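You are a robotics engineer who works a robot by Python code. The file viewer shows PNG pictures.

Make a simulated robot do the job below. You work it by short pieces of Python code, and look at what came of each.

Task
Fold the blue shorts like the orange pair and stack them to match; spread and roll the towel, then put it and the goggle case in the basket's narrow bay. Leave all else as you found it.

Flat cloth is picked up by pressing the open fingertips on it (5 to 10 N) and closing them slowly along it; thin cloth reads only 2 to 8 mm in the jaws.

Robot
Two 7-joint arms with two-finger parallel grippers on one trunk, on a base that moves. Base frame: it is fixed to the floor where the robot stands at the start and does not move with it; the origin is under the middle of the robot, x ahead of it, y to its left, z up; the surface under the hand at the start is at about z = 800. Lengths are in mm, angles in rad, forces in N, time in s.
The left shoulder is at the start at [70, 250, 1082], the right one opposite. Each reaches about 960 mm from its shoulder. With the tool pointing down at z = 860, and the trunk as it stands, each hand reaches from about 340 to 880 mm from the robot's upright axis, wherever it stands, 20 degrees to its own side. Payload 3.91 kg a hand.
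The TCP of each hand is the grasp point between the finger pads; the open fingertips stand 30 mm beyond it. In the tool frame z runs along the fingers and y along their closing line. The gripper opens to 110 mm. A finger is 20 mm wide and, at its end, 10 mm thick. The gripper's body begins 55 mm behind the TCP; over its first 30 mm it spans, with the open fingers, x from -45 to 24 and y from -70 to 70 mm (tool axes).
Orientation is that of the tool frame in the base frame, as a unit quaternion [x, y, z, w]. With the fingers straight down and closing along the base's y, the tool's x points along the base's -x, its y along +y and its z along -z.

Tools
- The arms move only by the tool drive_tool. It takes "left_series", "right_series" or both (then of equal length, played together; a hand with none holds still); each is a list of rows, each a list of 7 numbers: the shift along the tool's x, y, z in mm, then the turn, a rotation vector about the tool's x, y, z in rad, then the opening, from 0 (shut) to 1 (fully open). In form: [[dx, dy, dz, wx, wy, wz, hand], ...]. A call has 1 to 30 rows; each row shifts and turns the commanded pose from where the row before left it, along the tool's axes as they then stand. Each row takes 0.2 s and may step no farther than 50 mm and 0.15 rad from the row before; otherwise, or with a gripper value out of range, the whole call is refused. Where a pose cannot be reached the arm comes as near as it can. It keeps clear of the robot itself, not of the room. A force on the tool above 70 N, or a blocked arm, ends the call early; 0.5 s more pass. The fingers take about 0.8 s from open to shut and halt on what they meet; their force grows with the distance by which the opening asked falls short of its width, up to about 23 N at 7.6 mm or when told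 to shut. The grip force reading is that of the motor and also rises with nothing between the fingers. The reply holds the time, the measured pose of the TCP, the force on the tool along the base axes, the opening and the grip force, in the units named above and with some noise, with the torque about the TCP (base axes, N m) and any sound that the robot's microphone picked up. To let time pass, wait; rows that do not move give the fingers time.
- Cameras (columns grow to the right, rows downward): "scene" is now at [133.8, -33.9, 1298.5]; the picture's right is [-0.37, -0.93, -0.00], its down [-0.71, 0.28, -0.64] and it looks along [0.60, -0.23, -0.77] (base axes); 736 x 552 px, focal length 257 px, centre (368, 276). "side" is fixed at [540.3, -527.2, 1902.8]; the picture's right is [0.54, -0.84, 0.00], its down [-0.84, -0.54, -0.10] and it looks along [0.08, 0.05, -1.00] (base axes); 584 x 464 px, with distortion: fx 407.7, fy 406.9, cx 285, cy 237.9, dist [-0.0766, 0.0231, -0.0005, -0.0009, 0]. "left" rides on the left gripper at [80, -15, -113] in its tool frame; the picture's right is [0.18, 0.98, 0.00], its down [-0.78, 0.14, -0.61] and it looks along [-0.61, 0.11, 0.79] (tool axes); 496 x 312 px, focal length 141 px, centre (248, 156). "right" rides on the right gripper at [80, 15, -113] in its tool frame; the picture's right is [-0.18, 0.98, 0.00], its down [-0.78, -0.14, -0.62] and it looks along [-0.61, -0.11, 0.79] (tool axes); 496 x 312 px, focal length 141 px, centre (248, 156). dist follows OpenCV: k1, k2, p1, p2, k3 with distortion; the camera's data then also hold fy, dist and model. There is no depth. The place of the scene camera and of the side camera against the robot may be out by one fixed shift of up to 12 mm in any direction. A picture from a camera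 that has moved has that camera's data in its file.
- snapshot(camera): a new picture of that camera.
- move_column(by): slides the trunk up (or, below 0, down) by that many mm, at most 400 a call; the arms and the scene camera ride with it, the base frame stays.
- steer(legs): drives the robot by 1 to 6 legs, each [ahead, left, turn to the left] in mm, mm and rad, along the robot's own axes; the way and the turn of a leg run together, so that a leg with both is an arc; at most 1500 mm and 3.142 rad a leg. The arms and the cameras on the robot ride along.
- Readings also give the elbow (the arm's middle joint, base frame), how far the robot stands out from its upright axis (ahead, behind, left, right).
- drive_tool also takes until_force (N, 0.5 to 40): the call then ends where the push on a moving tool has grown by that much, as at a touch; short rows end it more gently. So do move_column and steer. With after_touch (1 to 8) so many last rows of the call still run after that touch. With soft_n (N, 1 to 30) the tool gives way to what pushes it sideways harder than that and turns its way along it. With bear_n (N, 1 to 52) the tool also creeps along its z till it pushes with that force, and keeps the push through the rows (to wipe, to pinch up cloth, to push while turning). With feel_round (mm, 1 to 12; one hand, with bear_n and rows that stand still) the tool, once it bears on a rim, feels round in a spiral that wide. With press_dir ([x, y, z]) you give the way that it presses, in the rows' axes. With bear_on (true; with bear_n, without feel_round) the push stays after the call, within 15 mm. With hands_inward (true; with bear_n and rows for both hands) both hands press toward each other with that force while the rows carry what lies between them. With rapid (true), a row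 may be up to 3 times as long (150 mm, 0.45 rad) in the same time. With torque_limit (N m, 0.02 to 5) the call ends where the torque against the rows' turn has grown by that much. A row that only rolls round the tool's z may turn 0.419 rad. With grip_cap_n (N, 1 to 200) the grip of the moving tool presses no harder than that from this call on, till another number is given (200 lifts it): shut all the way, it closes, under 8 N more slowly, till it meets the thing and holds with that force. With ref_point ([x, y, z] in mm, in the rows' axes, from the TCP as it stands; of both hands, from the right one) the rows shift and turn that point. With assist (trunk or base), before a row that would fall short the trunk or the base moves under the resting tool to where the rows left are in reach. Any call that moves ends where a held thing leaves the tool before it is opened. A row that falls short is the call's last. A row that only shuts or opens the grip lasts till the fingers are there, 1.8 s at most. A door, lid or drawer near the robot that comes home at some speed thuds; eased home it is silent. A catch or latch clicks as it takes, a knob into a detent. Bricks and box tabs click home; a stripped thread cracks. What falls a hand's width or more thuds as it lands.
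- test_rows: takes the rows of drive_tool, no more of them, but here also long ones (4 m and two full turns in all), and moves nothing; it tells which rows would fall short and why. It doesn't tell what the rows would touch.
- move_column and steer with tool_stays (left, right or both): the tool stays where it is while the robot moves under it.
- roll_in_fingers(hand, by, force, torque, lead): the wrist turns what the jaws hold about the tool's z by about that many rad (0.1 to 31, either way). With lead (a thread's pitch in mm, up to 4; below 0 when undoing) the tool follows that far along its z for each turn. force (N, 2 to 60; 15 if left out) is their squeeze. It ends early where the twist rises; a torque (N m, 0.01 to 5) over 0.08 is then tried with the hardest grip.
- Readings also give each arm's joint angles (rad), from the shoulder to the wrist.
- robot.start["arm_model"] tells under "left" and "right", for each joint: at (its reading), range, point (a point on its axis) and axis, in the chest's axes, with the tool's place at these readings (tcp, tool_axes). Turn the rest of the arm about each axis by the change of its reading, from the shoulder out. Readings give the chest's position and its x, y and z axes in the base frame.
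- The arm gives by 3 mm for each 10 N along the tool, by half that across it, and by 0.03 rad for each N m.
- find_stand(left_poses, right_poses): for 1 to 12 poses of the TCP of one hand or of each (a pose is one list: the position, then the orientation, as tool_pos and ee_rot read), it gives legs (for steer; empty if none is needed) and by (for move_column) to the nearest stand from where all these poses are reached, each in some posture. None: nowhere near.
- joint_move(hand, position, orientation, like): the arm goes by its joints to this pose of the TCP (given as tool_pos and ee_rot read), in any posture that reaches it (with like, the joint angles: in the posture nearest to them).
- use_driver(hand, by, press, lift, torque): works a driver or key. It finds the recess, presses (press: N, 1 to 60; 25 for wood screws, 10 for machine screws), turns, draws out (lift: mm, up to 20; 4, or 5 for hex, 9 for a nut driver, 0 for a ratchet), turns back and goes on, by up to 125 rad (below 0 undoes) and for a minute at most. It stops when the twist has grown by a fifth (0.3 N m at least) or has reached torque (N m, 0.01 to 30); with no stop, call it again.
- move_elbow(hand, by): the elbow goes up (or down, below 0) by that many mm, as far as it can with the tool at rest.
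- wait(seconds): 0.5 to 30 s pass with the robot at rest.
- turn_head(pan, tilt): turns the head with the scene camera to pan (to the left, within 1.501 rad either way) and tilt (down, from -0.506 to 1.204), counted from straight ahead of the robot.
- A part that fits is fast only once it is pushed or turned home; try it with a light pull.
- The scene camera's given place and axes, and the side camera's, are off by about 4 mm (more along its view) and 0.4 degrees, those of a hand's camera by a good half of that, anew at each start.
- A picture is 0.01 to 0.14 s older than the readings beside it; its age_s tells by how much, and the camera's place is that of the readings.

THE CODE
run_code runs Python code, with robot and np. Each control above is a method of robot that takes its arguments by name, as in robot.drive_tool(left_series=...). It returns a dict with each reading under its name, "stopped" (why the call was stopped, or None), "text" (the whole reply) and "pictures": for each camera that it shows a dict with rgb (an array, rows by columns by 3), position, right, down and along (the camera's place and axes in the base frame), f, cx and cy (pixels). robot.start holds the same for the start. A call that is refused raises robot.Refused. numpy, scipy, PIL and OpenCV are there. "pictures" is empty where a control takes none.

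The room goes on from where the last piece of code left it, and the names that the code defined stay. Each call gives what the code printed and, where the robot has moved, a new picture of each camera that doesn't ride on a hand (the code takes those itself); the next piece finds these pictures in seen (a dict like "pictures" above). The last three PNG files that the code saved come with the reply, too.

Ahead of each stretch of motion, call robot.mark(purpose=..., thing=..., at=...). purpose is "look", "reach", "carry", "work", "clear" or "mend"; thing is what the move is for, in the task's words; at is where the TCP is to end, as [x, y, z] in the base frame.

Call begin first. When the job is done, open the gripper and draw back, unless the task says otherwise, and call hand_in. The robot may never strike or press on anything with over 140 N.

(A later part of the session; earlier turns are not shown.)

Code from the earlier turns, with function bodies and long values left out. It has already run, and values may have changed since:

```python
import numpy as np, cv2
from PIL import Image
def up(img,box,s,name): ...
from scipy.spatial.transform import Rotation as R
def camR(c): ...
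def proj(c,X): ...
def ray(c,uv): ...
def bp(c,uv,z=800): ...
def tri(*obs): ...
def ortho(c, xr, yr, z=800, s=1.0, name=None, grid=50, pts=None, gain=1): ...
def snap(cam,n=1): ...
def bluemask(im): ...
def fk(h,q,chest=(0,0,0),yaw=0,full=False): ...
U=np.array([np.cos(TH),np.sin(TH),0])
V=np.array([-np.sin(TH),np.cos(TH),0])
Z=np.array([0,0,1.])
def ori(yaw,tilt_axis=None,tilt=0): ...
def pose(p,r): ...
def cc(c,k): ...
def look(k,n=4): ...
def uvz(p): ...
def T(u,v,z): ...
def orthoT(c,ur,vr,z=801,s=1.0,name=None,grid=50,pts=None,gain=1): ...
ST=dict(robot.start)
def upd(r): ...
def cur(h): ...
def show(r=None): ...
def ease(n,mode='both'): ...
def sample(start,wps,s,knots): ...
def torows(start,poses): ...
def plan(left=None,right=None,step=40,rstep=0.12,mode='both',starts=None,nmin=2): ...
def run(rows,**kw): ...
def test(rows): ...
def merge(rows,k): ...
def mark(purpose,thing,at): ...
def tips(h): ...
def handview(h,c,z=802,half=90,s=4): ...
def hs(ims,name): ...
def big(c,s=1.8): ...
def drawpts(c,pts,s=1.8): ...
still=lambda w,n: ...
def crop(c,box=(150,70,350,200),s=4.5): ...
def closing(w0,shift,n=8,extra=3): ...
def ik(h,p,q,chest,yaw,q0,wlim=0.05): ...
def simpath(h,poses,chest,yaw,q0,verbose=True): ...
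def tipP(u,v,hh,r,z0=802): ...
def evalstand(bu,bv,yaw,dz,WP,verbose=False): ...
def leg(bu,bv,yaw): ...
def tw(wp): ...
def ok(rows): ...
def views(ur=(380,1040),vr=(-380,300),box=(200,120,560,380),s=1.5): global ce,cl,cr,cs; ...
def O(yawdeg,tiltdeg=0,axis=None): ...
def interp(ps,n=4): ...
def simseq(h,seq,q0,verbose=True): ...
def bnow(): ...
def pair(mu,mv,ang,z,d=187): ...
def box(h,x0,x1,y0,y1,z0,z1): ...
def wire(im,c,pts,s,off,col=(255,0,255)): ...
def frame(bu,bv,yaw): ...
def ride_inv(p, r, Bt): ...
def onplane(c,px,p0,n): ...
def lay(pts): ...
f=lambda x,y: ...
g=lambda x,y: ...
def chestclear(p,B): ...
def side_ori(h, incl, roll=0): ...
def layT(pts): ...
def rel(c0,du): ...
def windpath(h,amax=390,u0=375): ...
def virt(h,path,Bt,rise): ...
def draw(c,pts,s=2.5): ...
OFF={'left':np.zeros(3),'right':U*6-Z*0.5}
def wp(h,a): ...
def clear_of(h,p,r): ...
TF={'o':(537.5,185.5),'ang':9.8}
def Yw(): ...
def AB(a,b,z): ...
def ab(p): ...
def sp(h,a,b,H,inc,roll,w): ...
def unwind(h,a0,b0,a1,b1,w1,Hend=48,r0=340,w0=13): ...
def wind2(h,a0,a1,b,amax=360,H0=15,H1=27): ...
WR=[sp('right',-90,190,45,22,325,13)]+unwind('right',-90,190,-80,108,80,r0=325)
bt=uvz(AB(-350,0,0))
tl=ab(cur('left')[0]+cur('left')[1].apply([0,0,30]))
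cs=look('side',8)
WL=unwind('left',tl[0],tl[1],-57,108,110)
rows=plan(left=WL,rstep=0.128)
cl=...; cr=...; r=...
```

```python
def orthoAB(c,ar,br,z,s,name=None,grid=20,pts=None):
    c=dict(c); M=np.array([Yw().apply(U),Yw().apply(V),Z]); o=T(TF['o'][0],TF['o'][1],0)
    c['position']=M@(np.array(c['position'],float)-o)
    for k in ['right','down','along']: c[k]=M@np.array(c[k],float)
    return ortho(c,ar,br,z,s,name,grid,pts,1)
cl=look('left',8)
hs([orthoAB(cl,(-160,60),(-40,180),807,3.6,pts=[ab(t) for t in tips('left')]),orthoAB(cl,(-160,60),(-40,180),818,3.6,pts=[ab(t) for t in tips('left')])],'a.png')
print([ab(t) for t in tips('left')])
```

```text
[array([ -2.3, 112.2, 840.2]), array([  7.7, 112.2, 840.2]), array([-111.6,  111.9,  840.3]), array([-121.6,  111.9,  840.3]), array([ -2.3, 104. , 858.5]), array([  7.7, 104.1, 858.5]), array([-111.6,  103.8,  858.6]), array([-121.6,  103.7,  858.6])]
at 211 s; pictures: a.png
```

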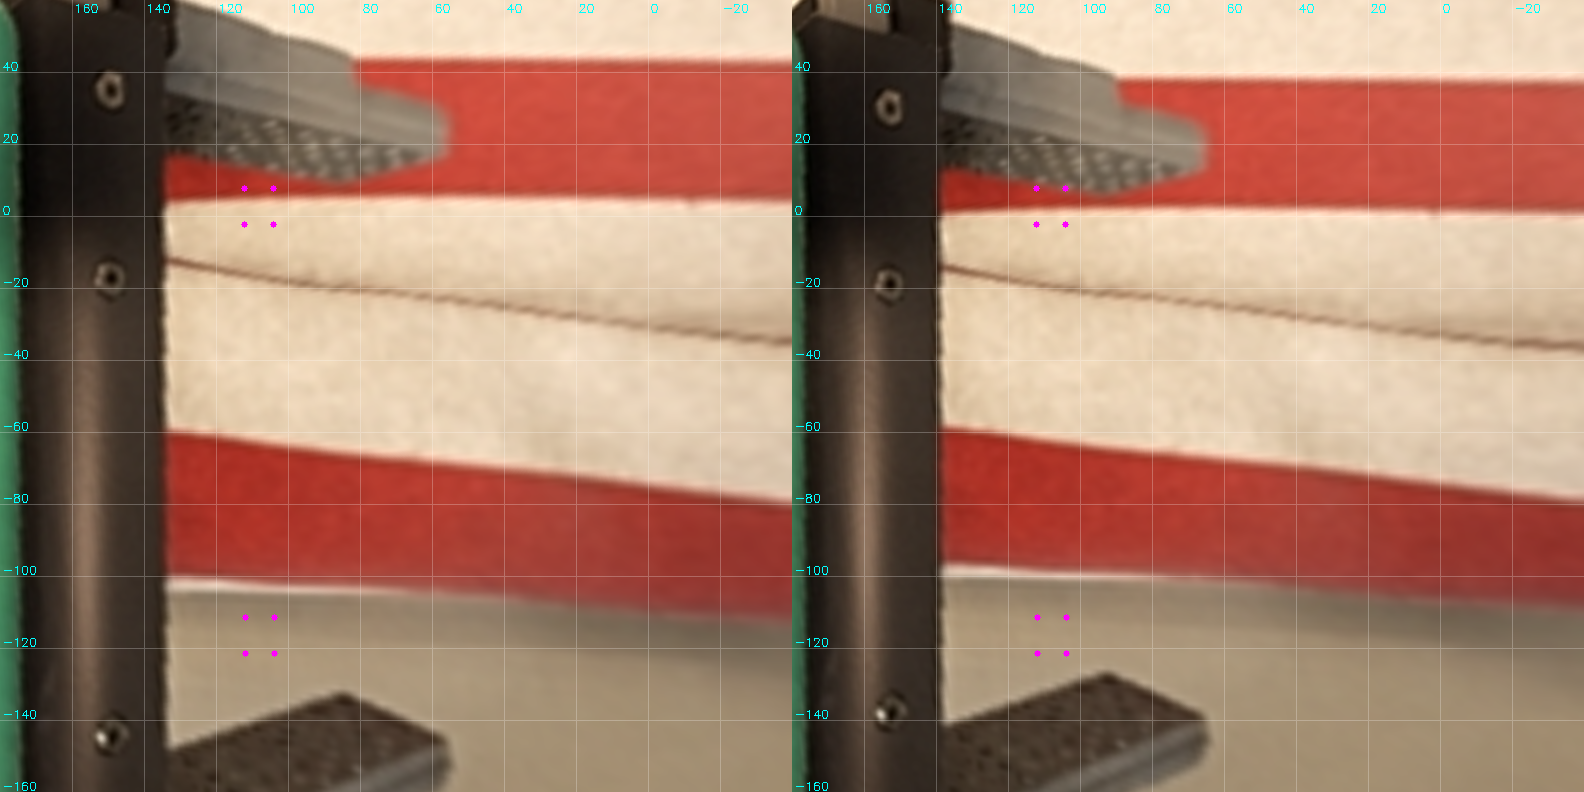

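```python
g=sp('left',-57,108,13.5,24,0,110)
mark('work','towel',sp('left',-105,108,13.5,24,0,0)[0])
r=run(plan(left=[g],step=12)); show(r)
rows=plan(left=[sp('left',-112+55/2,108,13.5,24,0,55)],step=4.5); r=run(rows); show(r)
cl=look('left',8); cr=look('right',8); hs([big(cl),big(cr)],'b.png')
cs=look('side',8); orthoAB(cs,(-160,300),(-230,230),808,2.4,'a.png',grid=50)
```

```text
stopped: None
left uvz [457.8 309.3 827.5] z [ 16. -90. -41.] x [  7. -40.  91.] w 109.3 gf 0.0 F [0.6, 0.3, 0.1] q [0.65, 0.91, -1.75, 2.06, -1.19, -0.04, -1.37] elb [ 375.5  806.8 1074. ]
right uvz [486.8  38.  848.5] z [ -0.  93. -37.] x [-35.  34.  87.] w 13.2 gf 0.1 F [1.2, -1.5, -0.5] q [1.41, 1.01, -2.57, 1.92, 0.47, 0.61, 2.99] elb [ 429.3 -330.8 1231. ]
base [146.4 254.3] -0.163 chest z 1283.6 t 211.8
stopped: None
left uvz [431.3 304.6 828.6] z [ 15. -90. -41.] x [  7. -40.  91.] w 55.2 gf 0.0 F [0.8, 0.0, 0.1] q [0.7, 0.9, -1.88, 2.1, -1.16, -0.14, -1.42] elb [ 385.9  803.9 1079.2]
right uvz [486.6  38.  848.5] z [ -0.  93. -37.] x [-35.  34.  87.] w 13.3 gf 0.2 F [1.2, -1.5, -0.3] q [1.41, 1.01, -2.57, 1.92, 0.47, 0.61, 2.99] elb [ 429.3 -330.8 1231. ]
base [146.4 254.3] -0.163 chest z 1283.6 t 213.6
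at 214 s; pictures: scene, side, b.png, a.png
```

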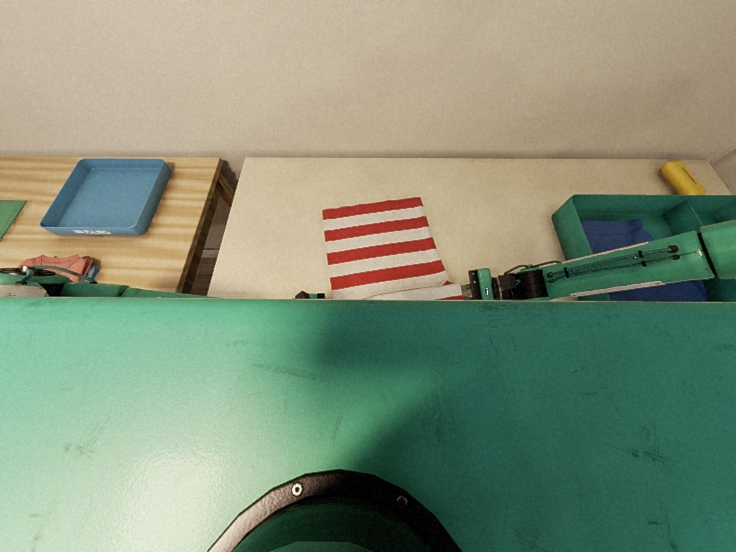

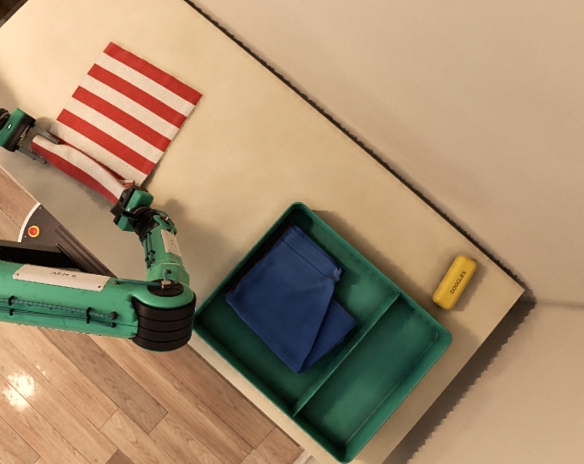

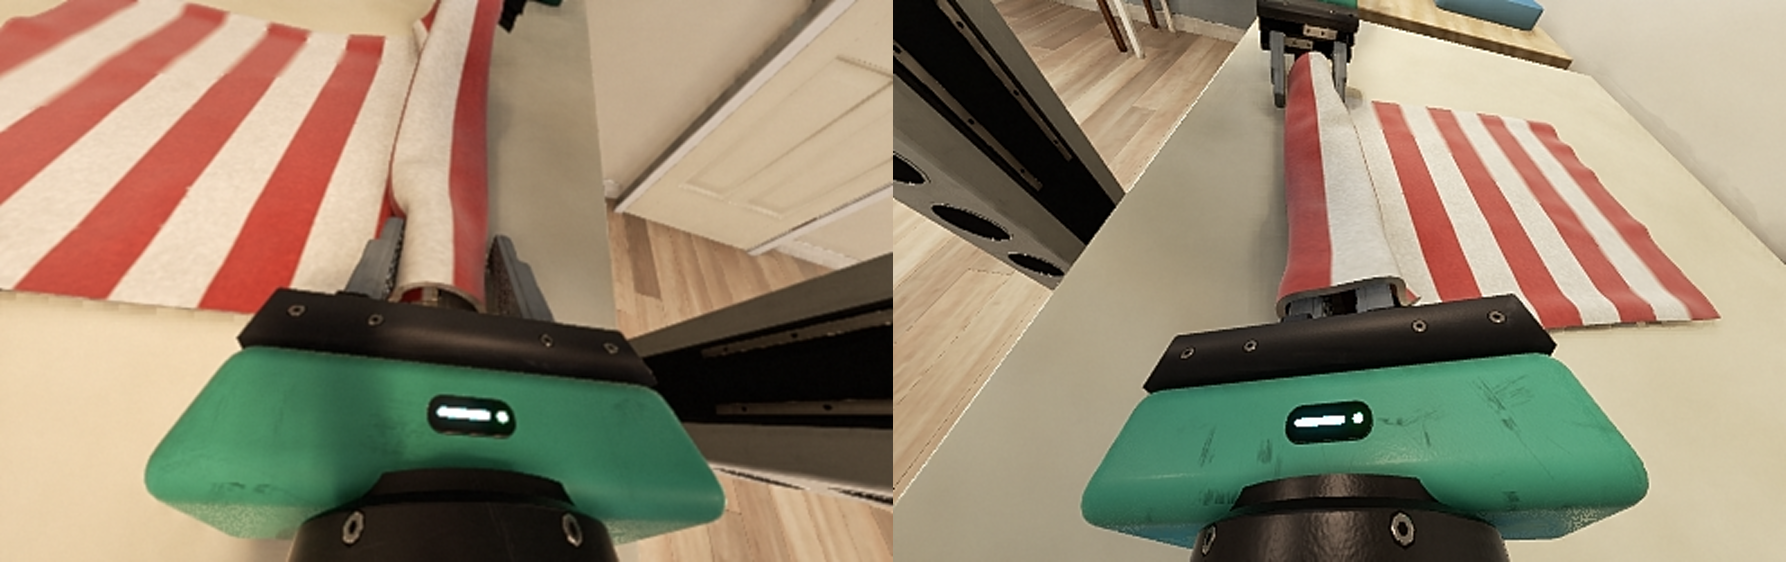

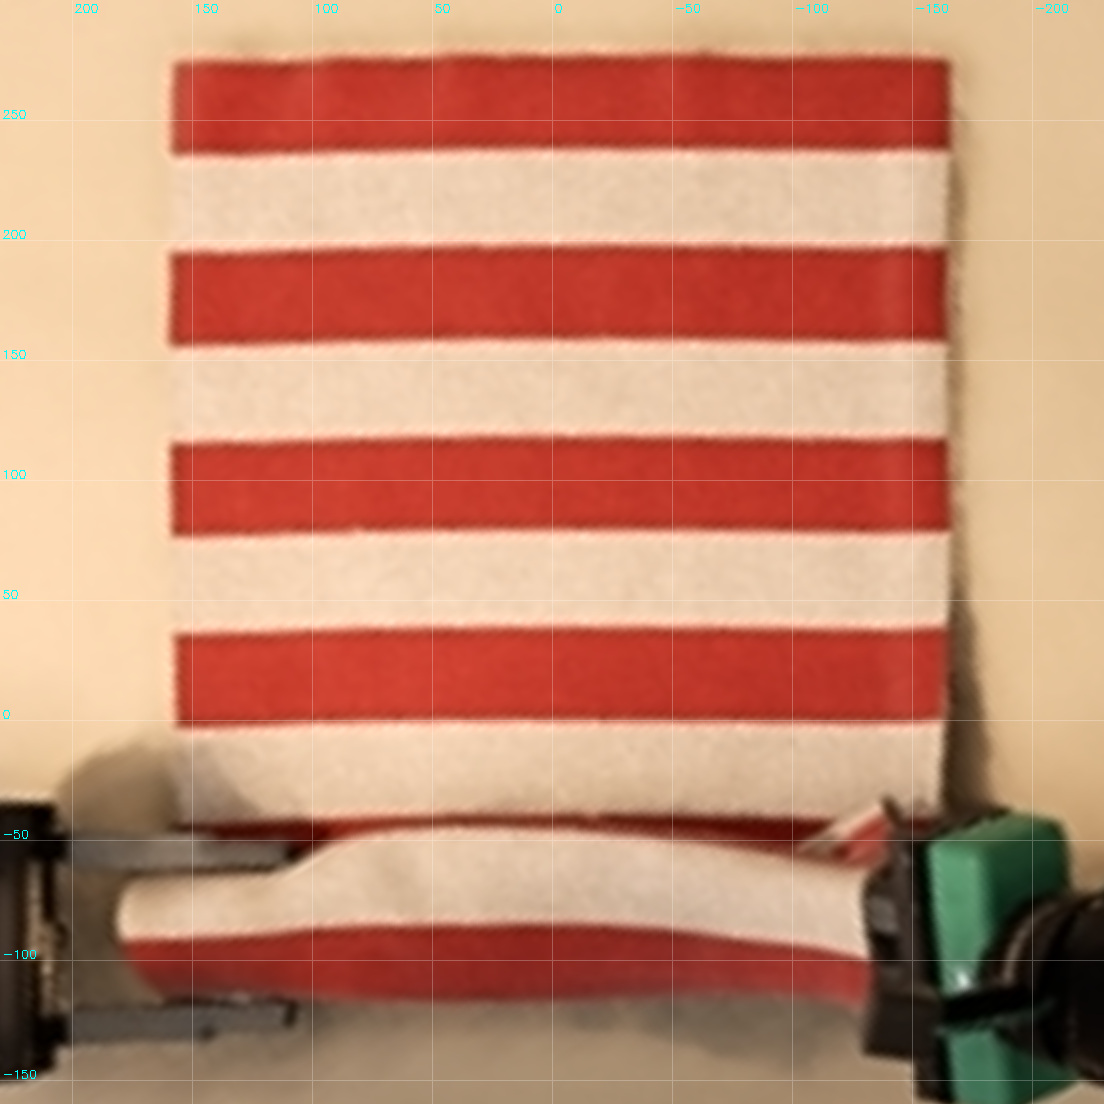

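```python
rows=plan(left=[sp('left',-110,108,14,24,0,30),sp('left',-118,108,14,24,0,8)],step=4.5)
rows['left_series']+=still(0,1)
r=run(rows); show(r)
cl=look('left',8); cr=look('right',8); hs([big(cl),big(cr)],'b.png')
cs=look('side',8); orthoAB(cs,(-180,100),(-230,230),808,2.8,'a.png',grid=50)
```

```text
stopped: None
left uvz [398.8 299.  828.3] z [ 15. -90. -41.] x [  7. -40.  91.] w 10.4 gf 22.8 F [0.9, -0.9, 0.7] q [0.71, 0.88, -1.97, 2.13, -1.1, -0.24, -1.5] elb [ 389.7  799.8 1075.1]
right uvz [486.6  38.  848.5] z [ -0.  93. -37.] x [-35.  34.  87.] w 13.3 gf 0.0 F [0.9, -1.3, -0.3] q [1.41, 1.01, -2.57, 1.92, 0.47, 0.61, 2.99] elb [ 429.3 -330.8 1231. ]
base [146.4 254.3] -0.163 chest z 1283.6 t 216.0
at 216 s; pictures: scene, side, b.png, a.png
```

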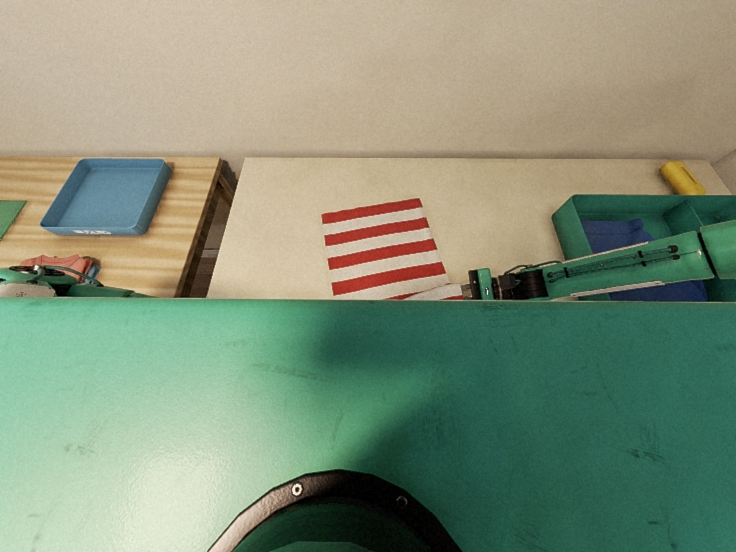

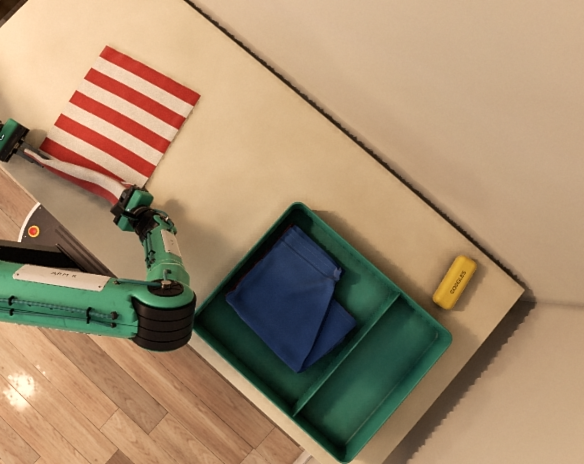

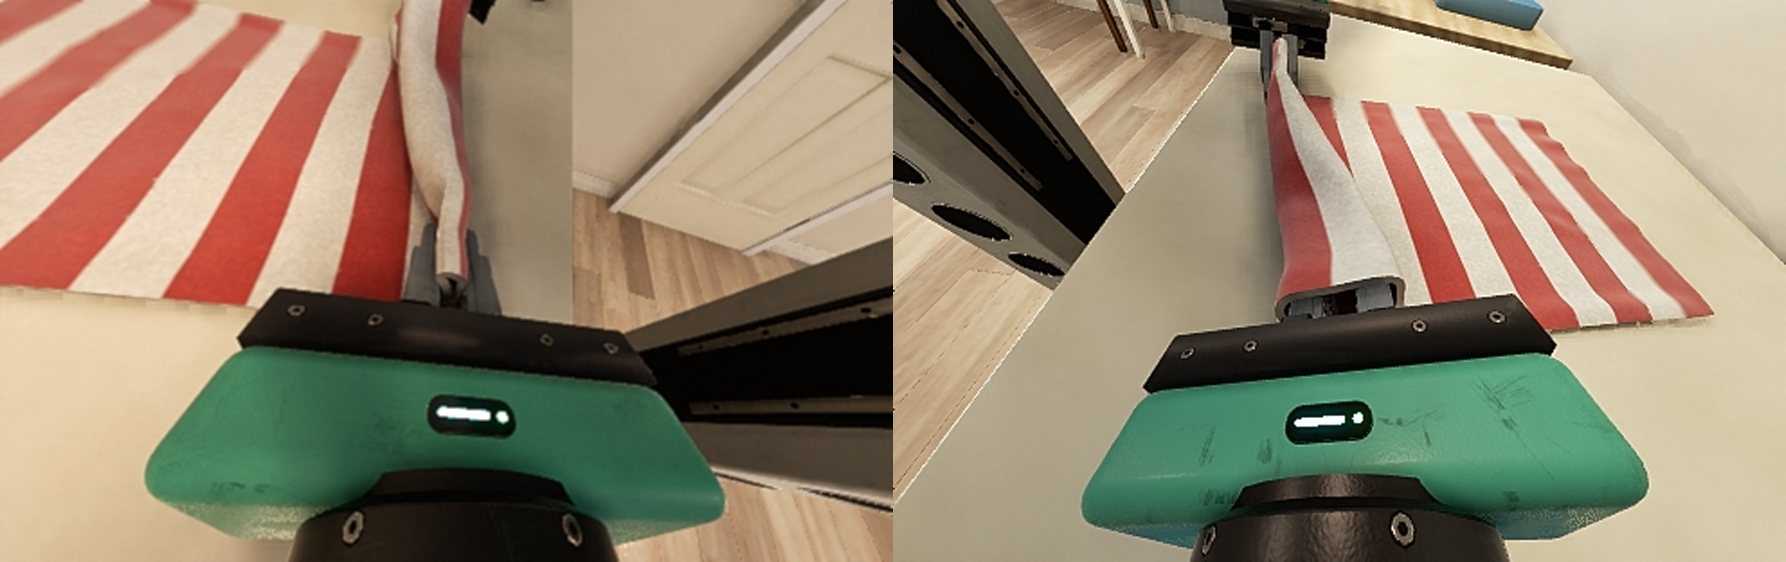

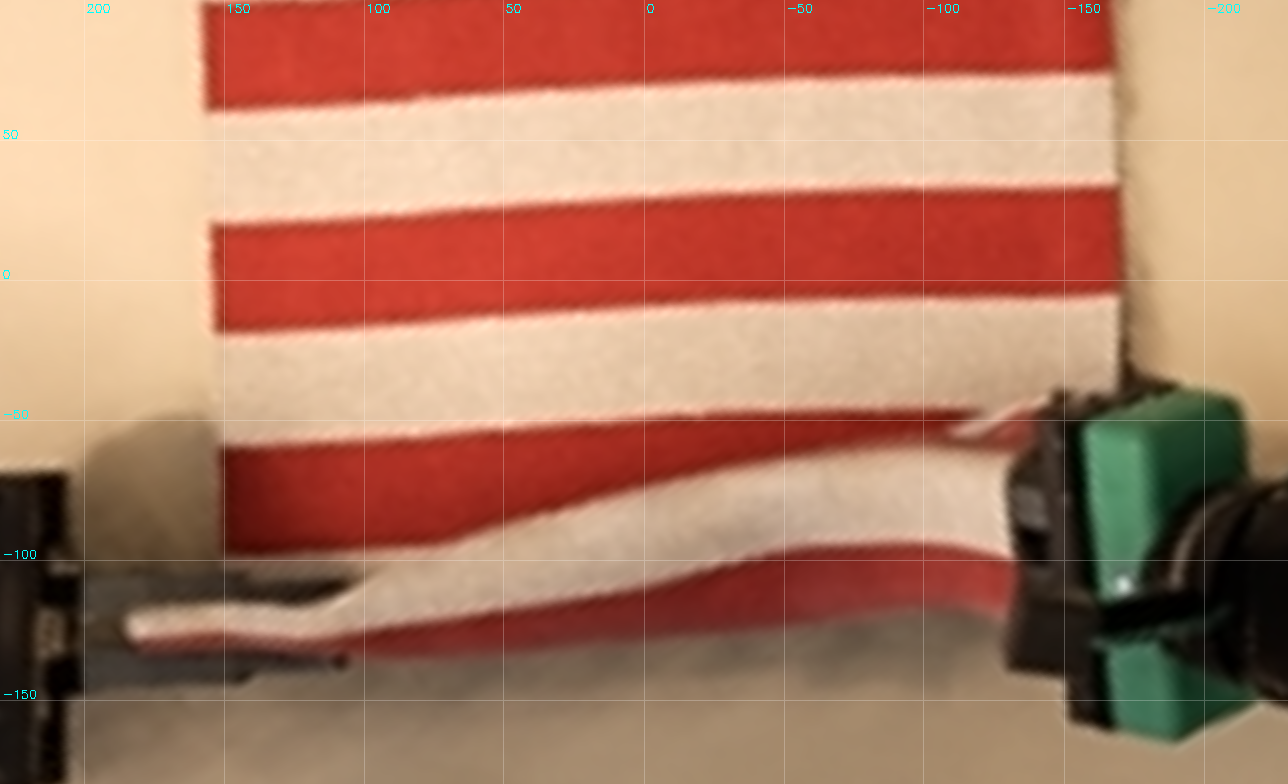

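```python
p,q,_=cur('right')
for a1,a2 in ((334,322),(330,315),(326,308)):
    W=[(p+Z*3-V*20,side_ori('right',22,a1),13),(p+Z*10-V*88,side_ori('right',22,a2),13)]
    rows=plan(right=W,step=11)
    if ok(rows):
        print(a1,a2,[round(clear_of('right',w[0],w[1])) for w in W])
        mark('clear','towel',W[-1][0]); r=run(rows); show(r); break
cl=look('left',8); cr=look('right',8); hs([big(cl),big(cr)],'b.png')
Image.fromarray(crop(cr,(190,40,330,170),7)).save('c.png')
cs=look('side',8); orthoAB(cs,(-180,100),(-230,230),808,2.8,'a.png',grid=50)
```

```text
10 rows: every row is in reach
334 322 [27, 26]
stopped: None
left uvz [398.7 298.4 828. ] z [ 15. -90. -41.] x [  7. -40.  91.] w 10.4 gf 23.1 F [0.7, 0.1, 0.7] q [0.72, 0.88, -1.98, 2.14, -1.1, -0.24, -1.51] elb [ 390.7  799.1 1075.1]
right uvz [486.4 -48.7 859.1] z [  0.  93. -37.] x [-61.  30.  73.] w 13.4 gf 0.0 F [1.0, -1.6, 0.0] q [1.42, 1.24, -2.5, 1.84, 0.09, 0.76, 2.98] elb [ 352.3 -370.4 1246.1]
base [146.4 254.3] -0.163 chest z 1282.8 t 219.1
at 219 s; pictures: scene, side, b.png, c.png, a.png
```

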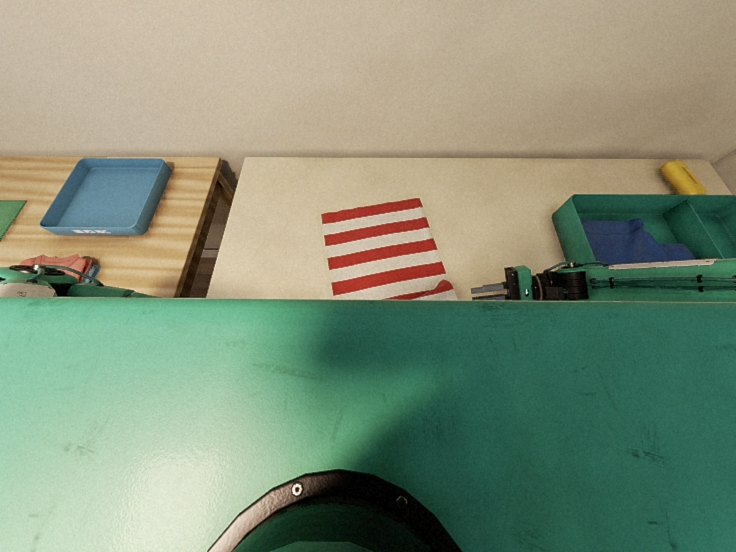

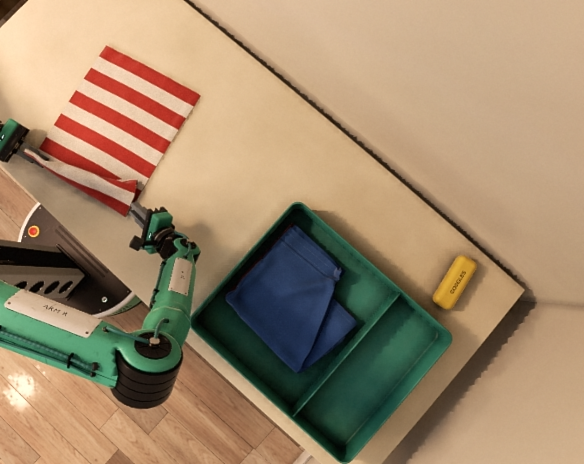

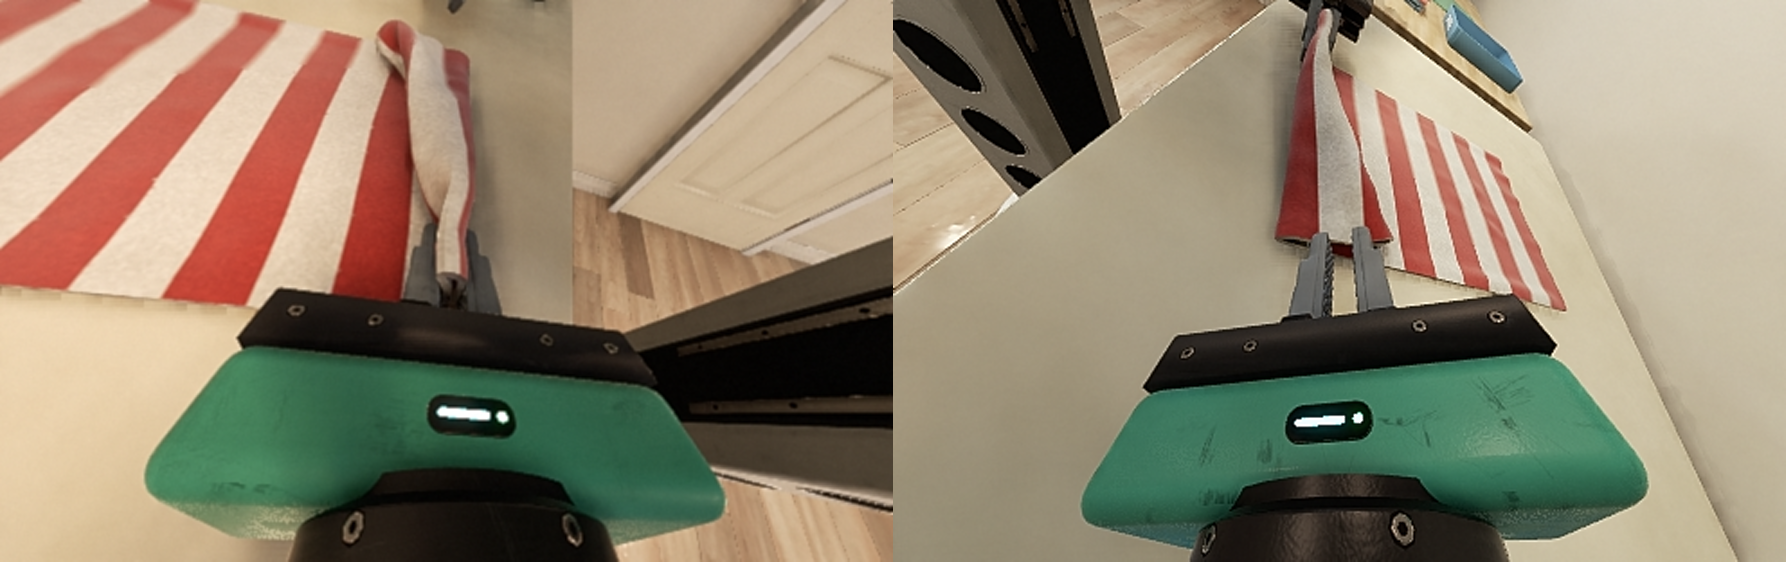

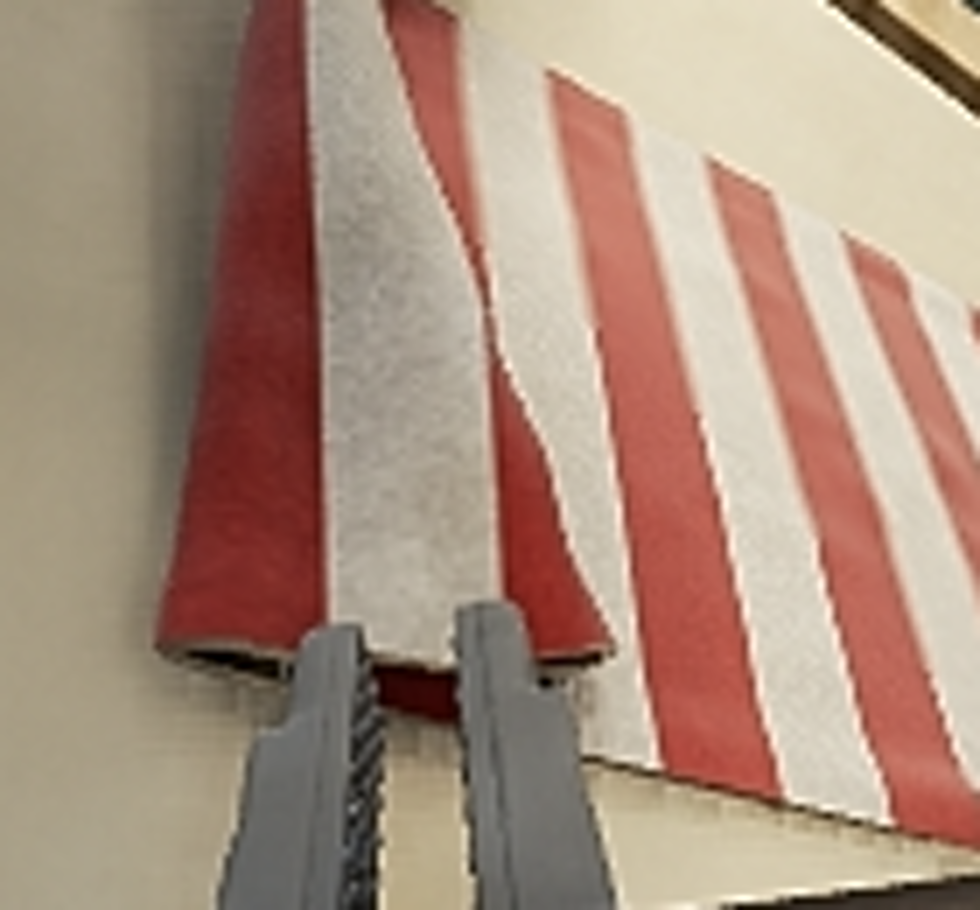

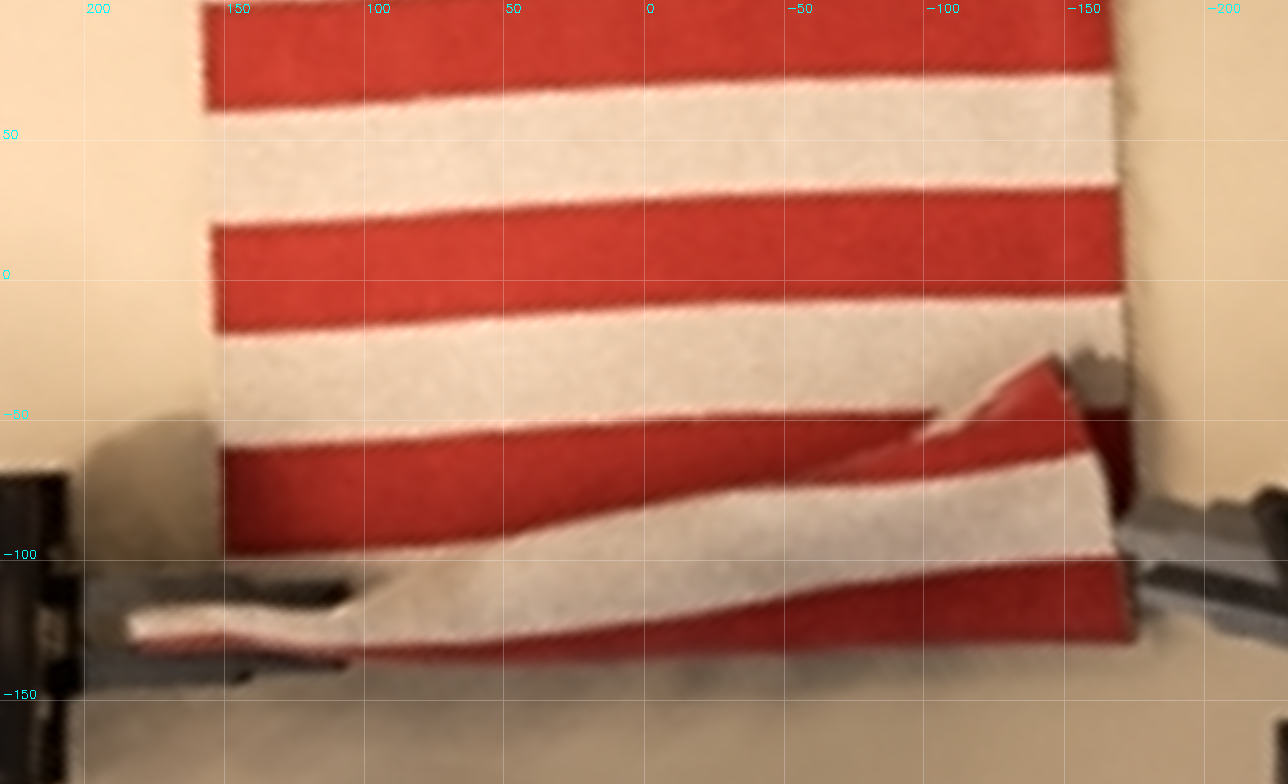

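```python
o=uvz(AB(-8,-2,0)); TF={'o':(o[0],o[1]),'ang':11.9}; print(TF)
def tipab(h): return ab(cur(h)[0]+cur(h)[1].apply([0,0,30])-OFF[h])
tl,tr=tipab('left'),tipab('right'); print(tl,tr)
for ba in (-380,-340,-300):
  for rise in (0,80):
    bt=uvz(AB(ba,0,0)); Bt=(bt[0],bt[1],np.radians(TF['ang']))
    path=[sp('right',tr[0],-tr[1]-10,70,15,290,13)]+virt('right',unwind('right',-105,150,-105,112,80,r0=290)[2:]+[sp('right',-105,112,15,24,0,0)]+wind2('right',-105,-30,112)+[sp('right',-30,112,27,20,a,0) for a in (370,380,390)],Bt,rise)
    t=robot.test_rows(right_series=torows(cur('right'),path))['text']; print(ba,rise,np.round(bt[:2]),len(path),t[:140])
```

```text
{'o': (np.float64(529.9571558104642), np.float64(182.1675082097048)), 'ang': 11.9}
[-105.5  113.5  815.7] [ -90.4 -188.5  848.4]
-380 0 [158. 104.] 24 right hand would fall short: row 21, 22, 23, 24 (row 21: joint 3, 7 at its end (1 is at the shoulder); short by 2.0 mm and 0.07 rad; another
-380 80 [158. 104.] 24 right hand would fall short: row 22, 23, 24 (row 22: joint 3, 7 at its end (1 is at the shoulder); short by 2.0 mm and 0.175 rad; another po
-340 0 [197. 112.] 24 right hand would fall short: row 22, 23, 24 (row 22: joint 3, 7 at its end (1 is at the shoulder); short by 2.0 mm and 0.105 rad; another po
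-340 80 [197. 112.] 24 right hand would fall short: row 22, 23, 24 (row 22: joint 3, 7 at its end (1 is at the shoulder); short by 1.0 mm and 0.087 rad; another po
-300 0 [236. 120.] 24 right hand would fall short: row 23, 24 (row 23: joint 3, 7 at its end (1 is at the shoulder); short by 1.0 mm and 0.175 rad; another postur
-300 80 [236. 120.] 24 right hand would fall short: row 23, 24 (row 23: joint 3, 7 at its end (1 is at the shoulder); short by 2.0 mm and 0.122 rad; another postur
at 219 s; pictures: scene, side
```

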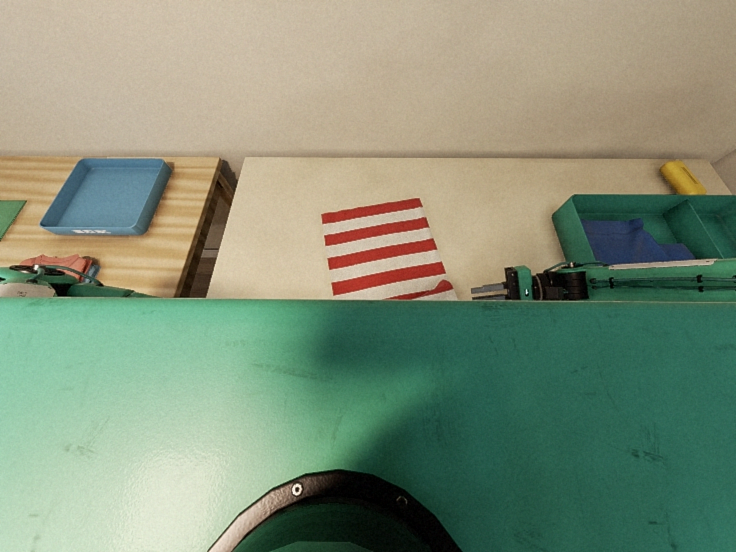

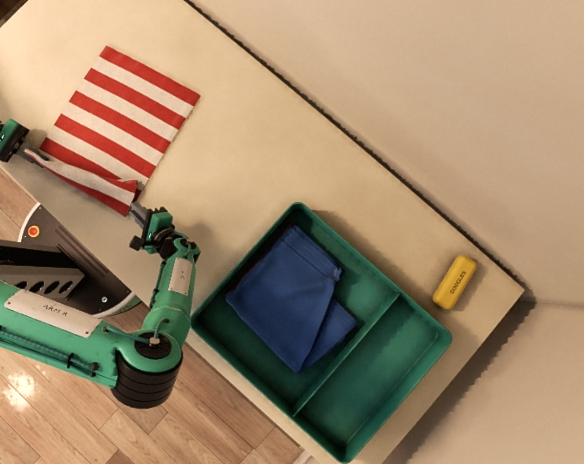

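```python
WR=unwind('right',tr[0],-tr[1],-76,112,110,r0=322,Hend=56)
WR[0]=(cur('right')[0]+Z*18,side_ori('right',19,305),13)
WR=[WR[0]]+WR[2:]
print([round(clear_of('right',w[0],w[1])) for w in WR])
rows=plan(right=WR,rstep=0.128)
if ok(rows):
    mark('reach','towel',WR[-1][0]); r=run(rows); show(r)
    bt=uvz(AB(-325,0,0))
    r=upd(robot.steer(legs=[leg(bt[0],bt[1],np.radians(TF['ang']))],tool_stays='both')); show(r); print(r.get('cut short'), r['text'][:300])
    cl=look('left',8); cr=look('right',8); hs([big(cl),big(cr)],'b.png')
    cs=look('side',8); orthoAB(cs,(-180,100),(-230,230),808,2.8,'a.png',grid=50)
    hs([orthoAB(cl,(-160,60),(-40,180),805,3.6,pts=[ab(t) for t in tips('left')]),orthoAB(cr,(-160,60),(-180,40),805,3.6,pts=[ab(t) for t in tips('right')])],'c.png')
```

```text
[35, 60, 45, 33, 30, 64, 56, 55, 50]
45 rows: every row is in reach
stopped: None
left uvz [398.7 298.4 828. ] z [ 15. -90. -41.] x [  7. -40.  91.] w 10.4 gf 23.0 F [0.6, -0.3, 0.7] q [0.72, 0.88, -1.97, 2.13, -1.1, -0.24, -1.5] elb [ 390.7  799.1 1075.1]
right uvz [490.   29.6 869.4] z [-19.  89. -41.] x [-9. 40. 91.] w 109.4 gf 0.1 F [0.9, -1.0, 0.2] q [0.61, 1.2, -1.41, 1.91, -0.7, 0.82, -1.96] elb [ 309.5 -363.1 1152.9]
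base [146.4 254.3] -0.163 chest z 1283.3 t 229.0
stopped: None
left uvz [398.1 298.4 828. ] z [ 15. -90. -41.] x [  7. -40.  91.] w 10.3 gf 23.5 F [0.6, -0.5, 1.1] q [0.07, 1.13, -1.19, 2.12, -1.03, 0.41, -1.84] elb [ 175.9  723.6 1094.8]
right uvz [488.9  28.9 869.1] z [-19.  89. -41.] x [-9. 40. 91.] w 109.4 gf 0.1 F [1.3, -1.5, -0.1] q [0.46, 1.2, -1.52, 2.2, -0.84, 0.29, -1.88] elb [ 478.5 -457.9 1135. ]
base [209.9 115.1] 0.054 chest z 1282.1 t 234.6
None clock: 234.6
left_tool_pos: [439.9, 232.4, 828.0]
left_ee_rot: [0.597, -0.589, 0.386, 0.384]
left_force: [0.6, -0.5, 1.1]
left_ft_torque: [0.05, 0.13, -0.03]
left_gripper_width: 10.3
left_gripper_force: 23.5
left_joint angles: [0.072, 1.127, -1.189, 2.117, -1.03, 0.412, -1.838]
left_elbow: [286.9, 6
at 235 s; pictures: scene, side, b.png, a.png, c.png
```

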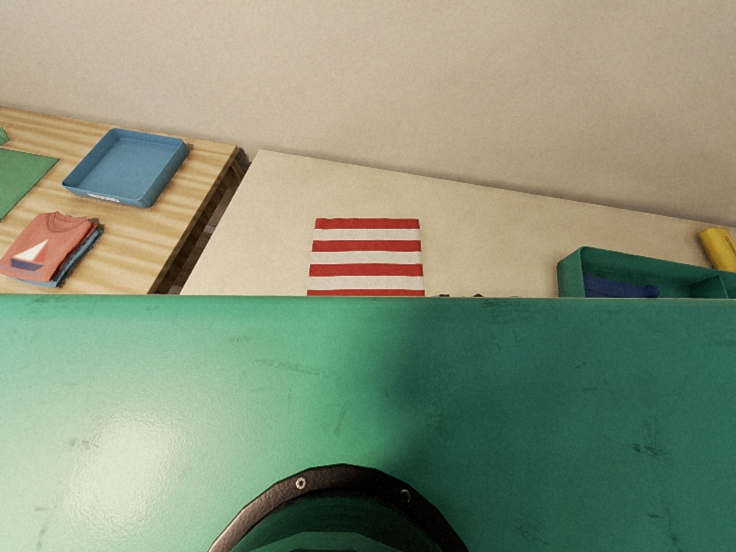

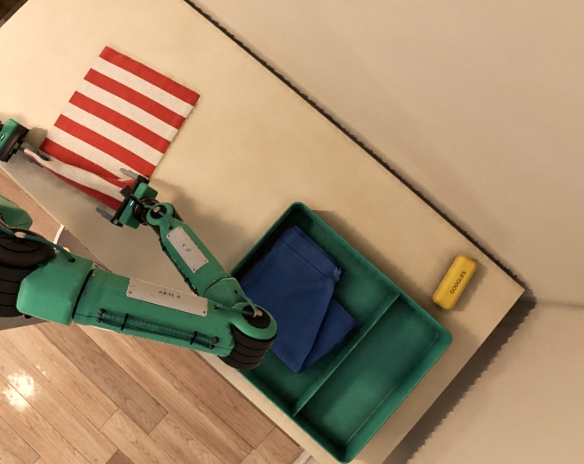

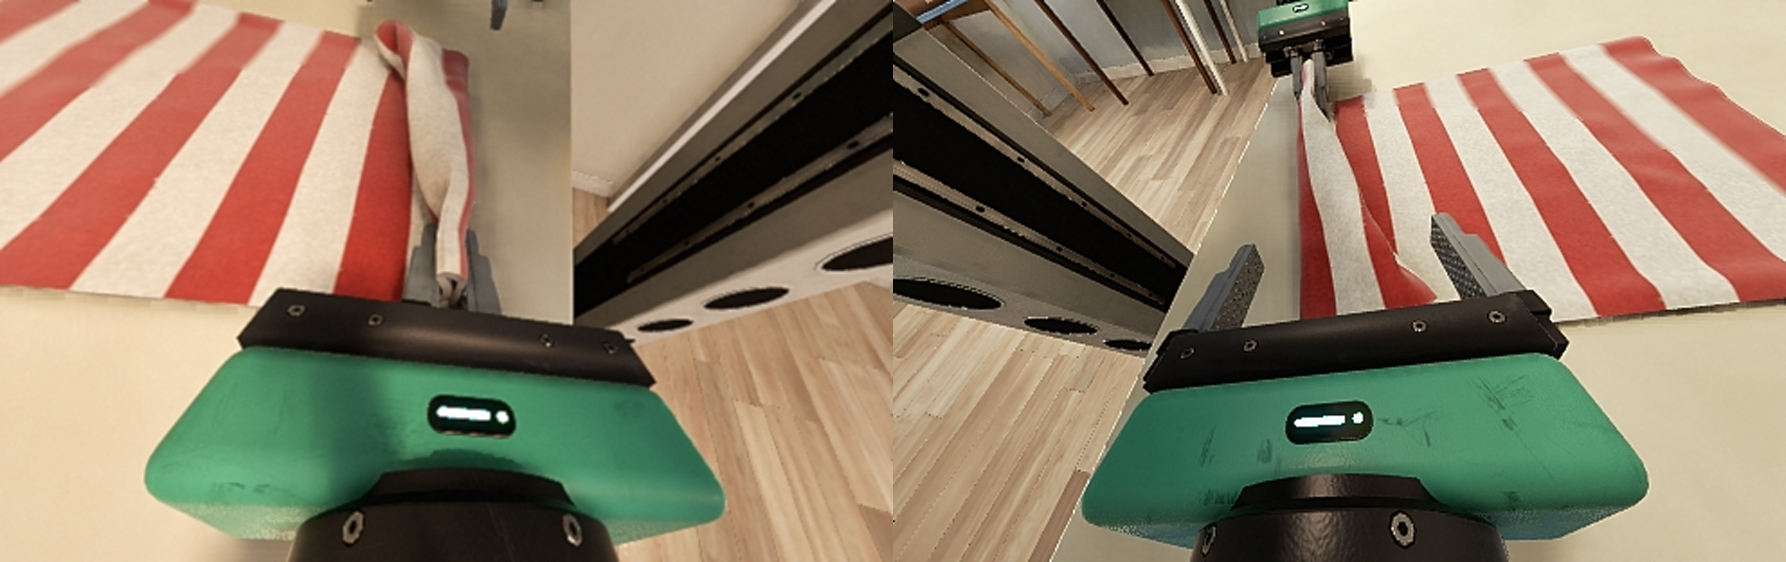

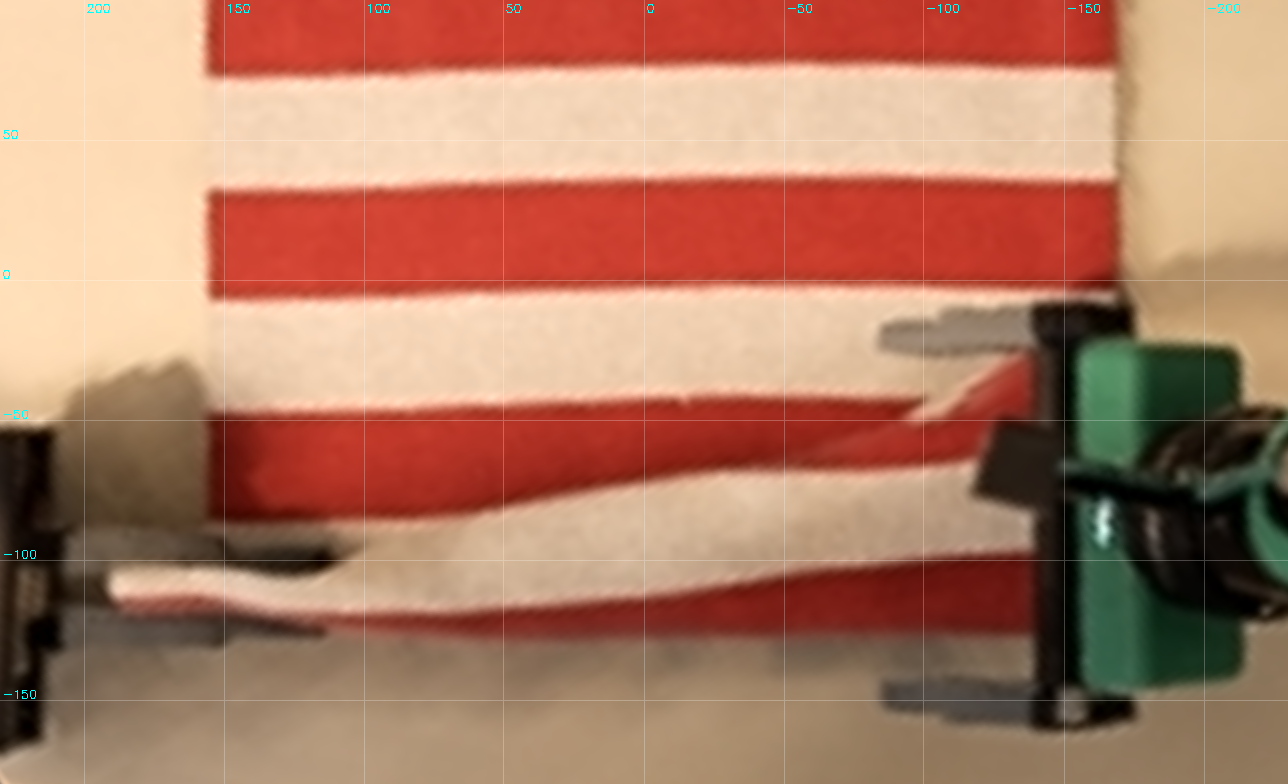

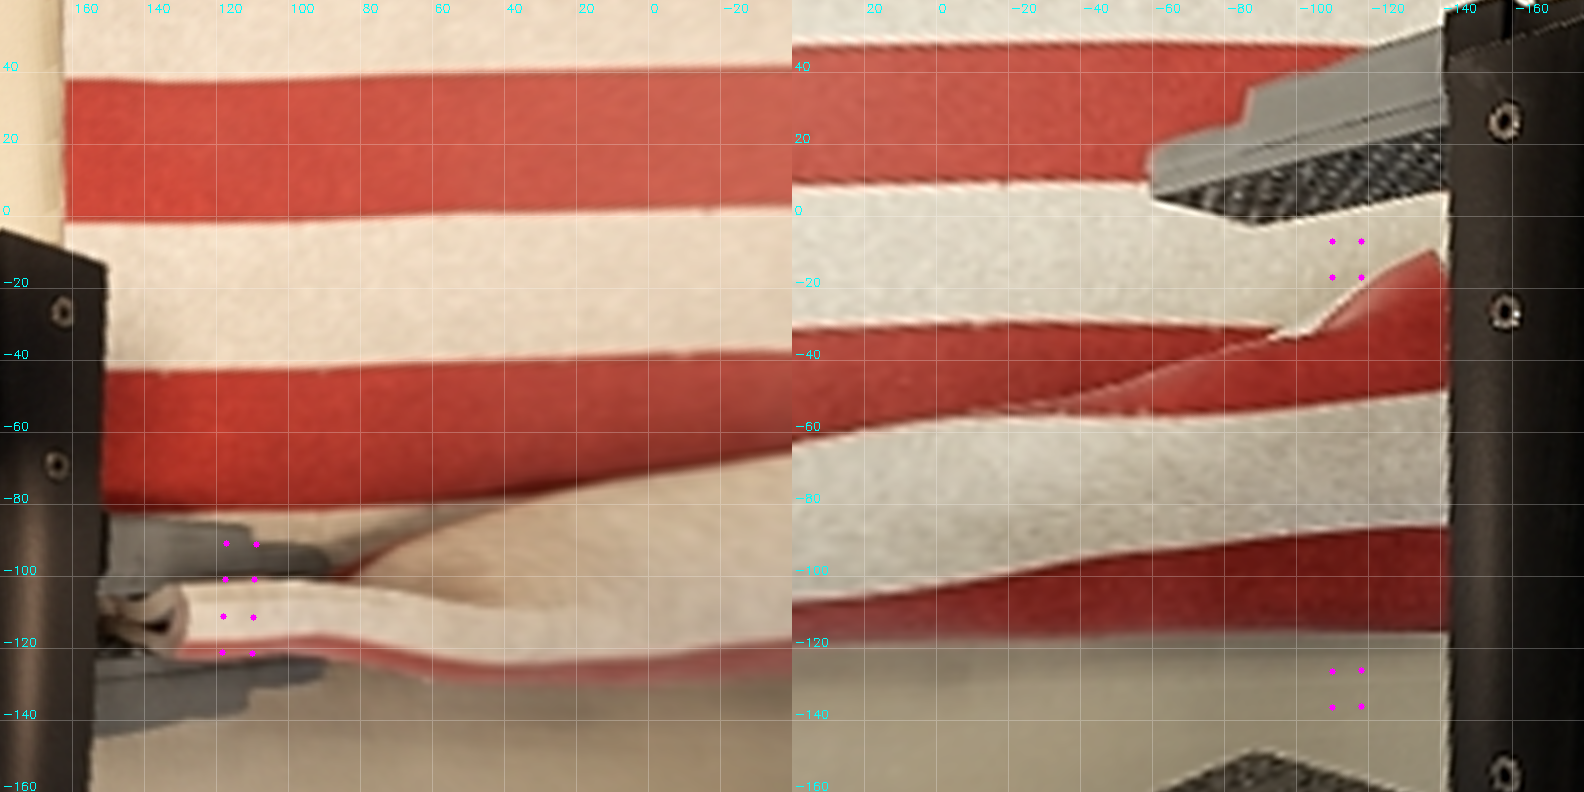

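```python
mark('work','towel',sp('right',-110,112,13.5,24,0,0)[0])
r=run(plan(right=[sp('right',-73,112,13.5,24,0,110)],step=12)); print(ST['right_force'],tipab('right'))
rows=plan(right=[sp('right',-102,112,13.5,24,0,50)],step=4.5); r=run(rows); show(r)
cl=look('left',8); cr=look('right',8); hs([big(cl),big(cr)],'b.png')
cs=look('side',8); orthoAB(cs,(-180,100),(-230,230),808,2.8,'a.png',grid=50)
```

```text
[1.3, -1.2, -0.1] [ -73.5 -111.5  815.3]
stopped: None
left uvz [398.1 298.7 827.9] z [ 15. -90. -41.] x [  7. -40.  91.] w 10.3 gf 22.8 F [0.7, -0.5, 0.8] q [0.07, 1.13, -1.19, 2.12, -1.03, 0.41, -1.84] elb [ 177.   723.5 1095.1]
right uvz [465.   24.4 827.2] z [-19.  90. -40.] x [-8. 39. 92.] w 50.4 gf 0.0 F [1.4, -1.1, 0.1] q [0.29, 1.14, -1.44, 2.11, -0.78, 0.3, -2.03] elb [ 457.5 -452.8 1107.1]
base [209.9 115.2] 0.053 chest z 1282.0 t 238.7
at 239 s; pictures: scene, side, b.png, a.png
```

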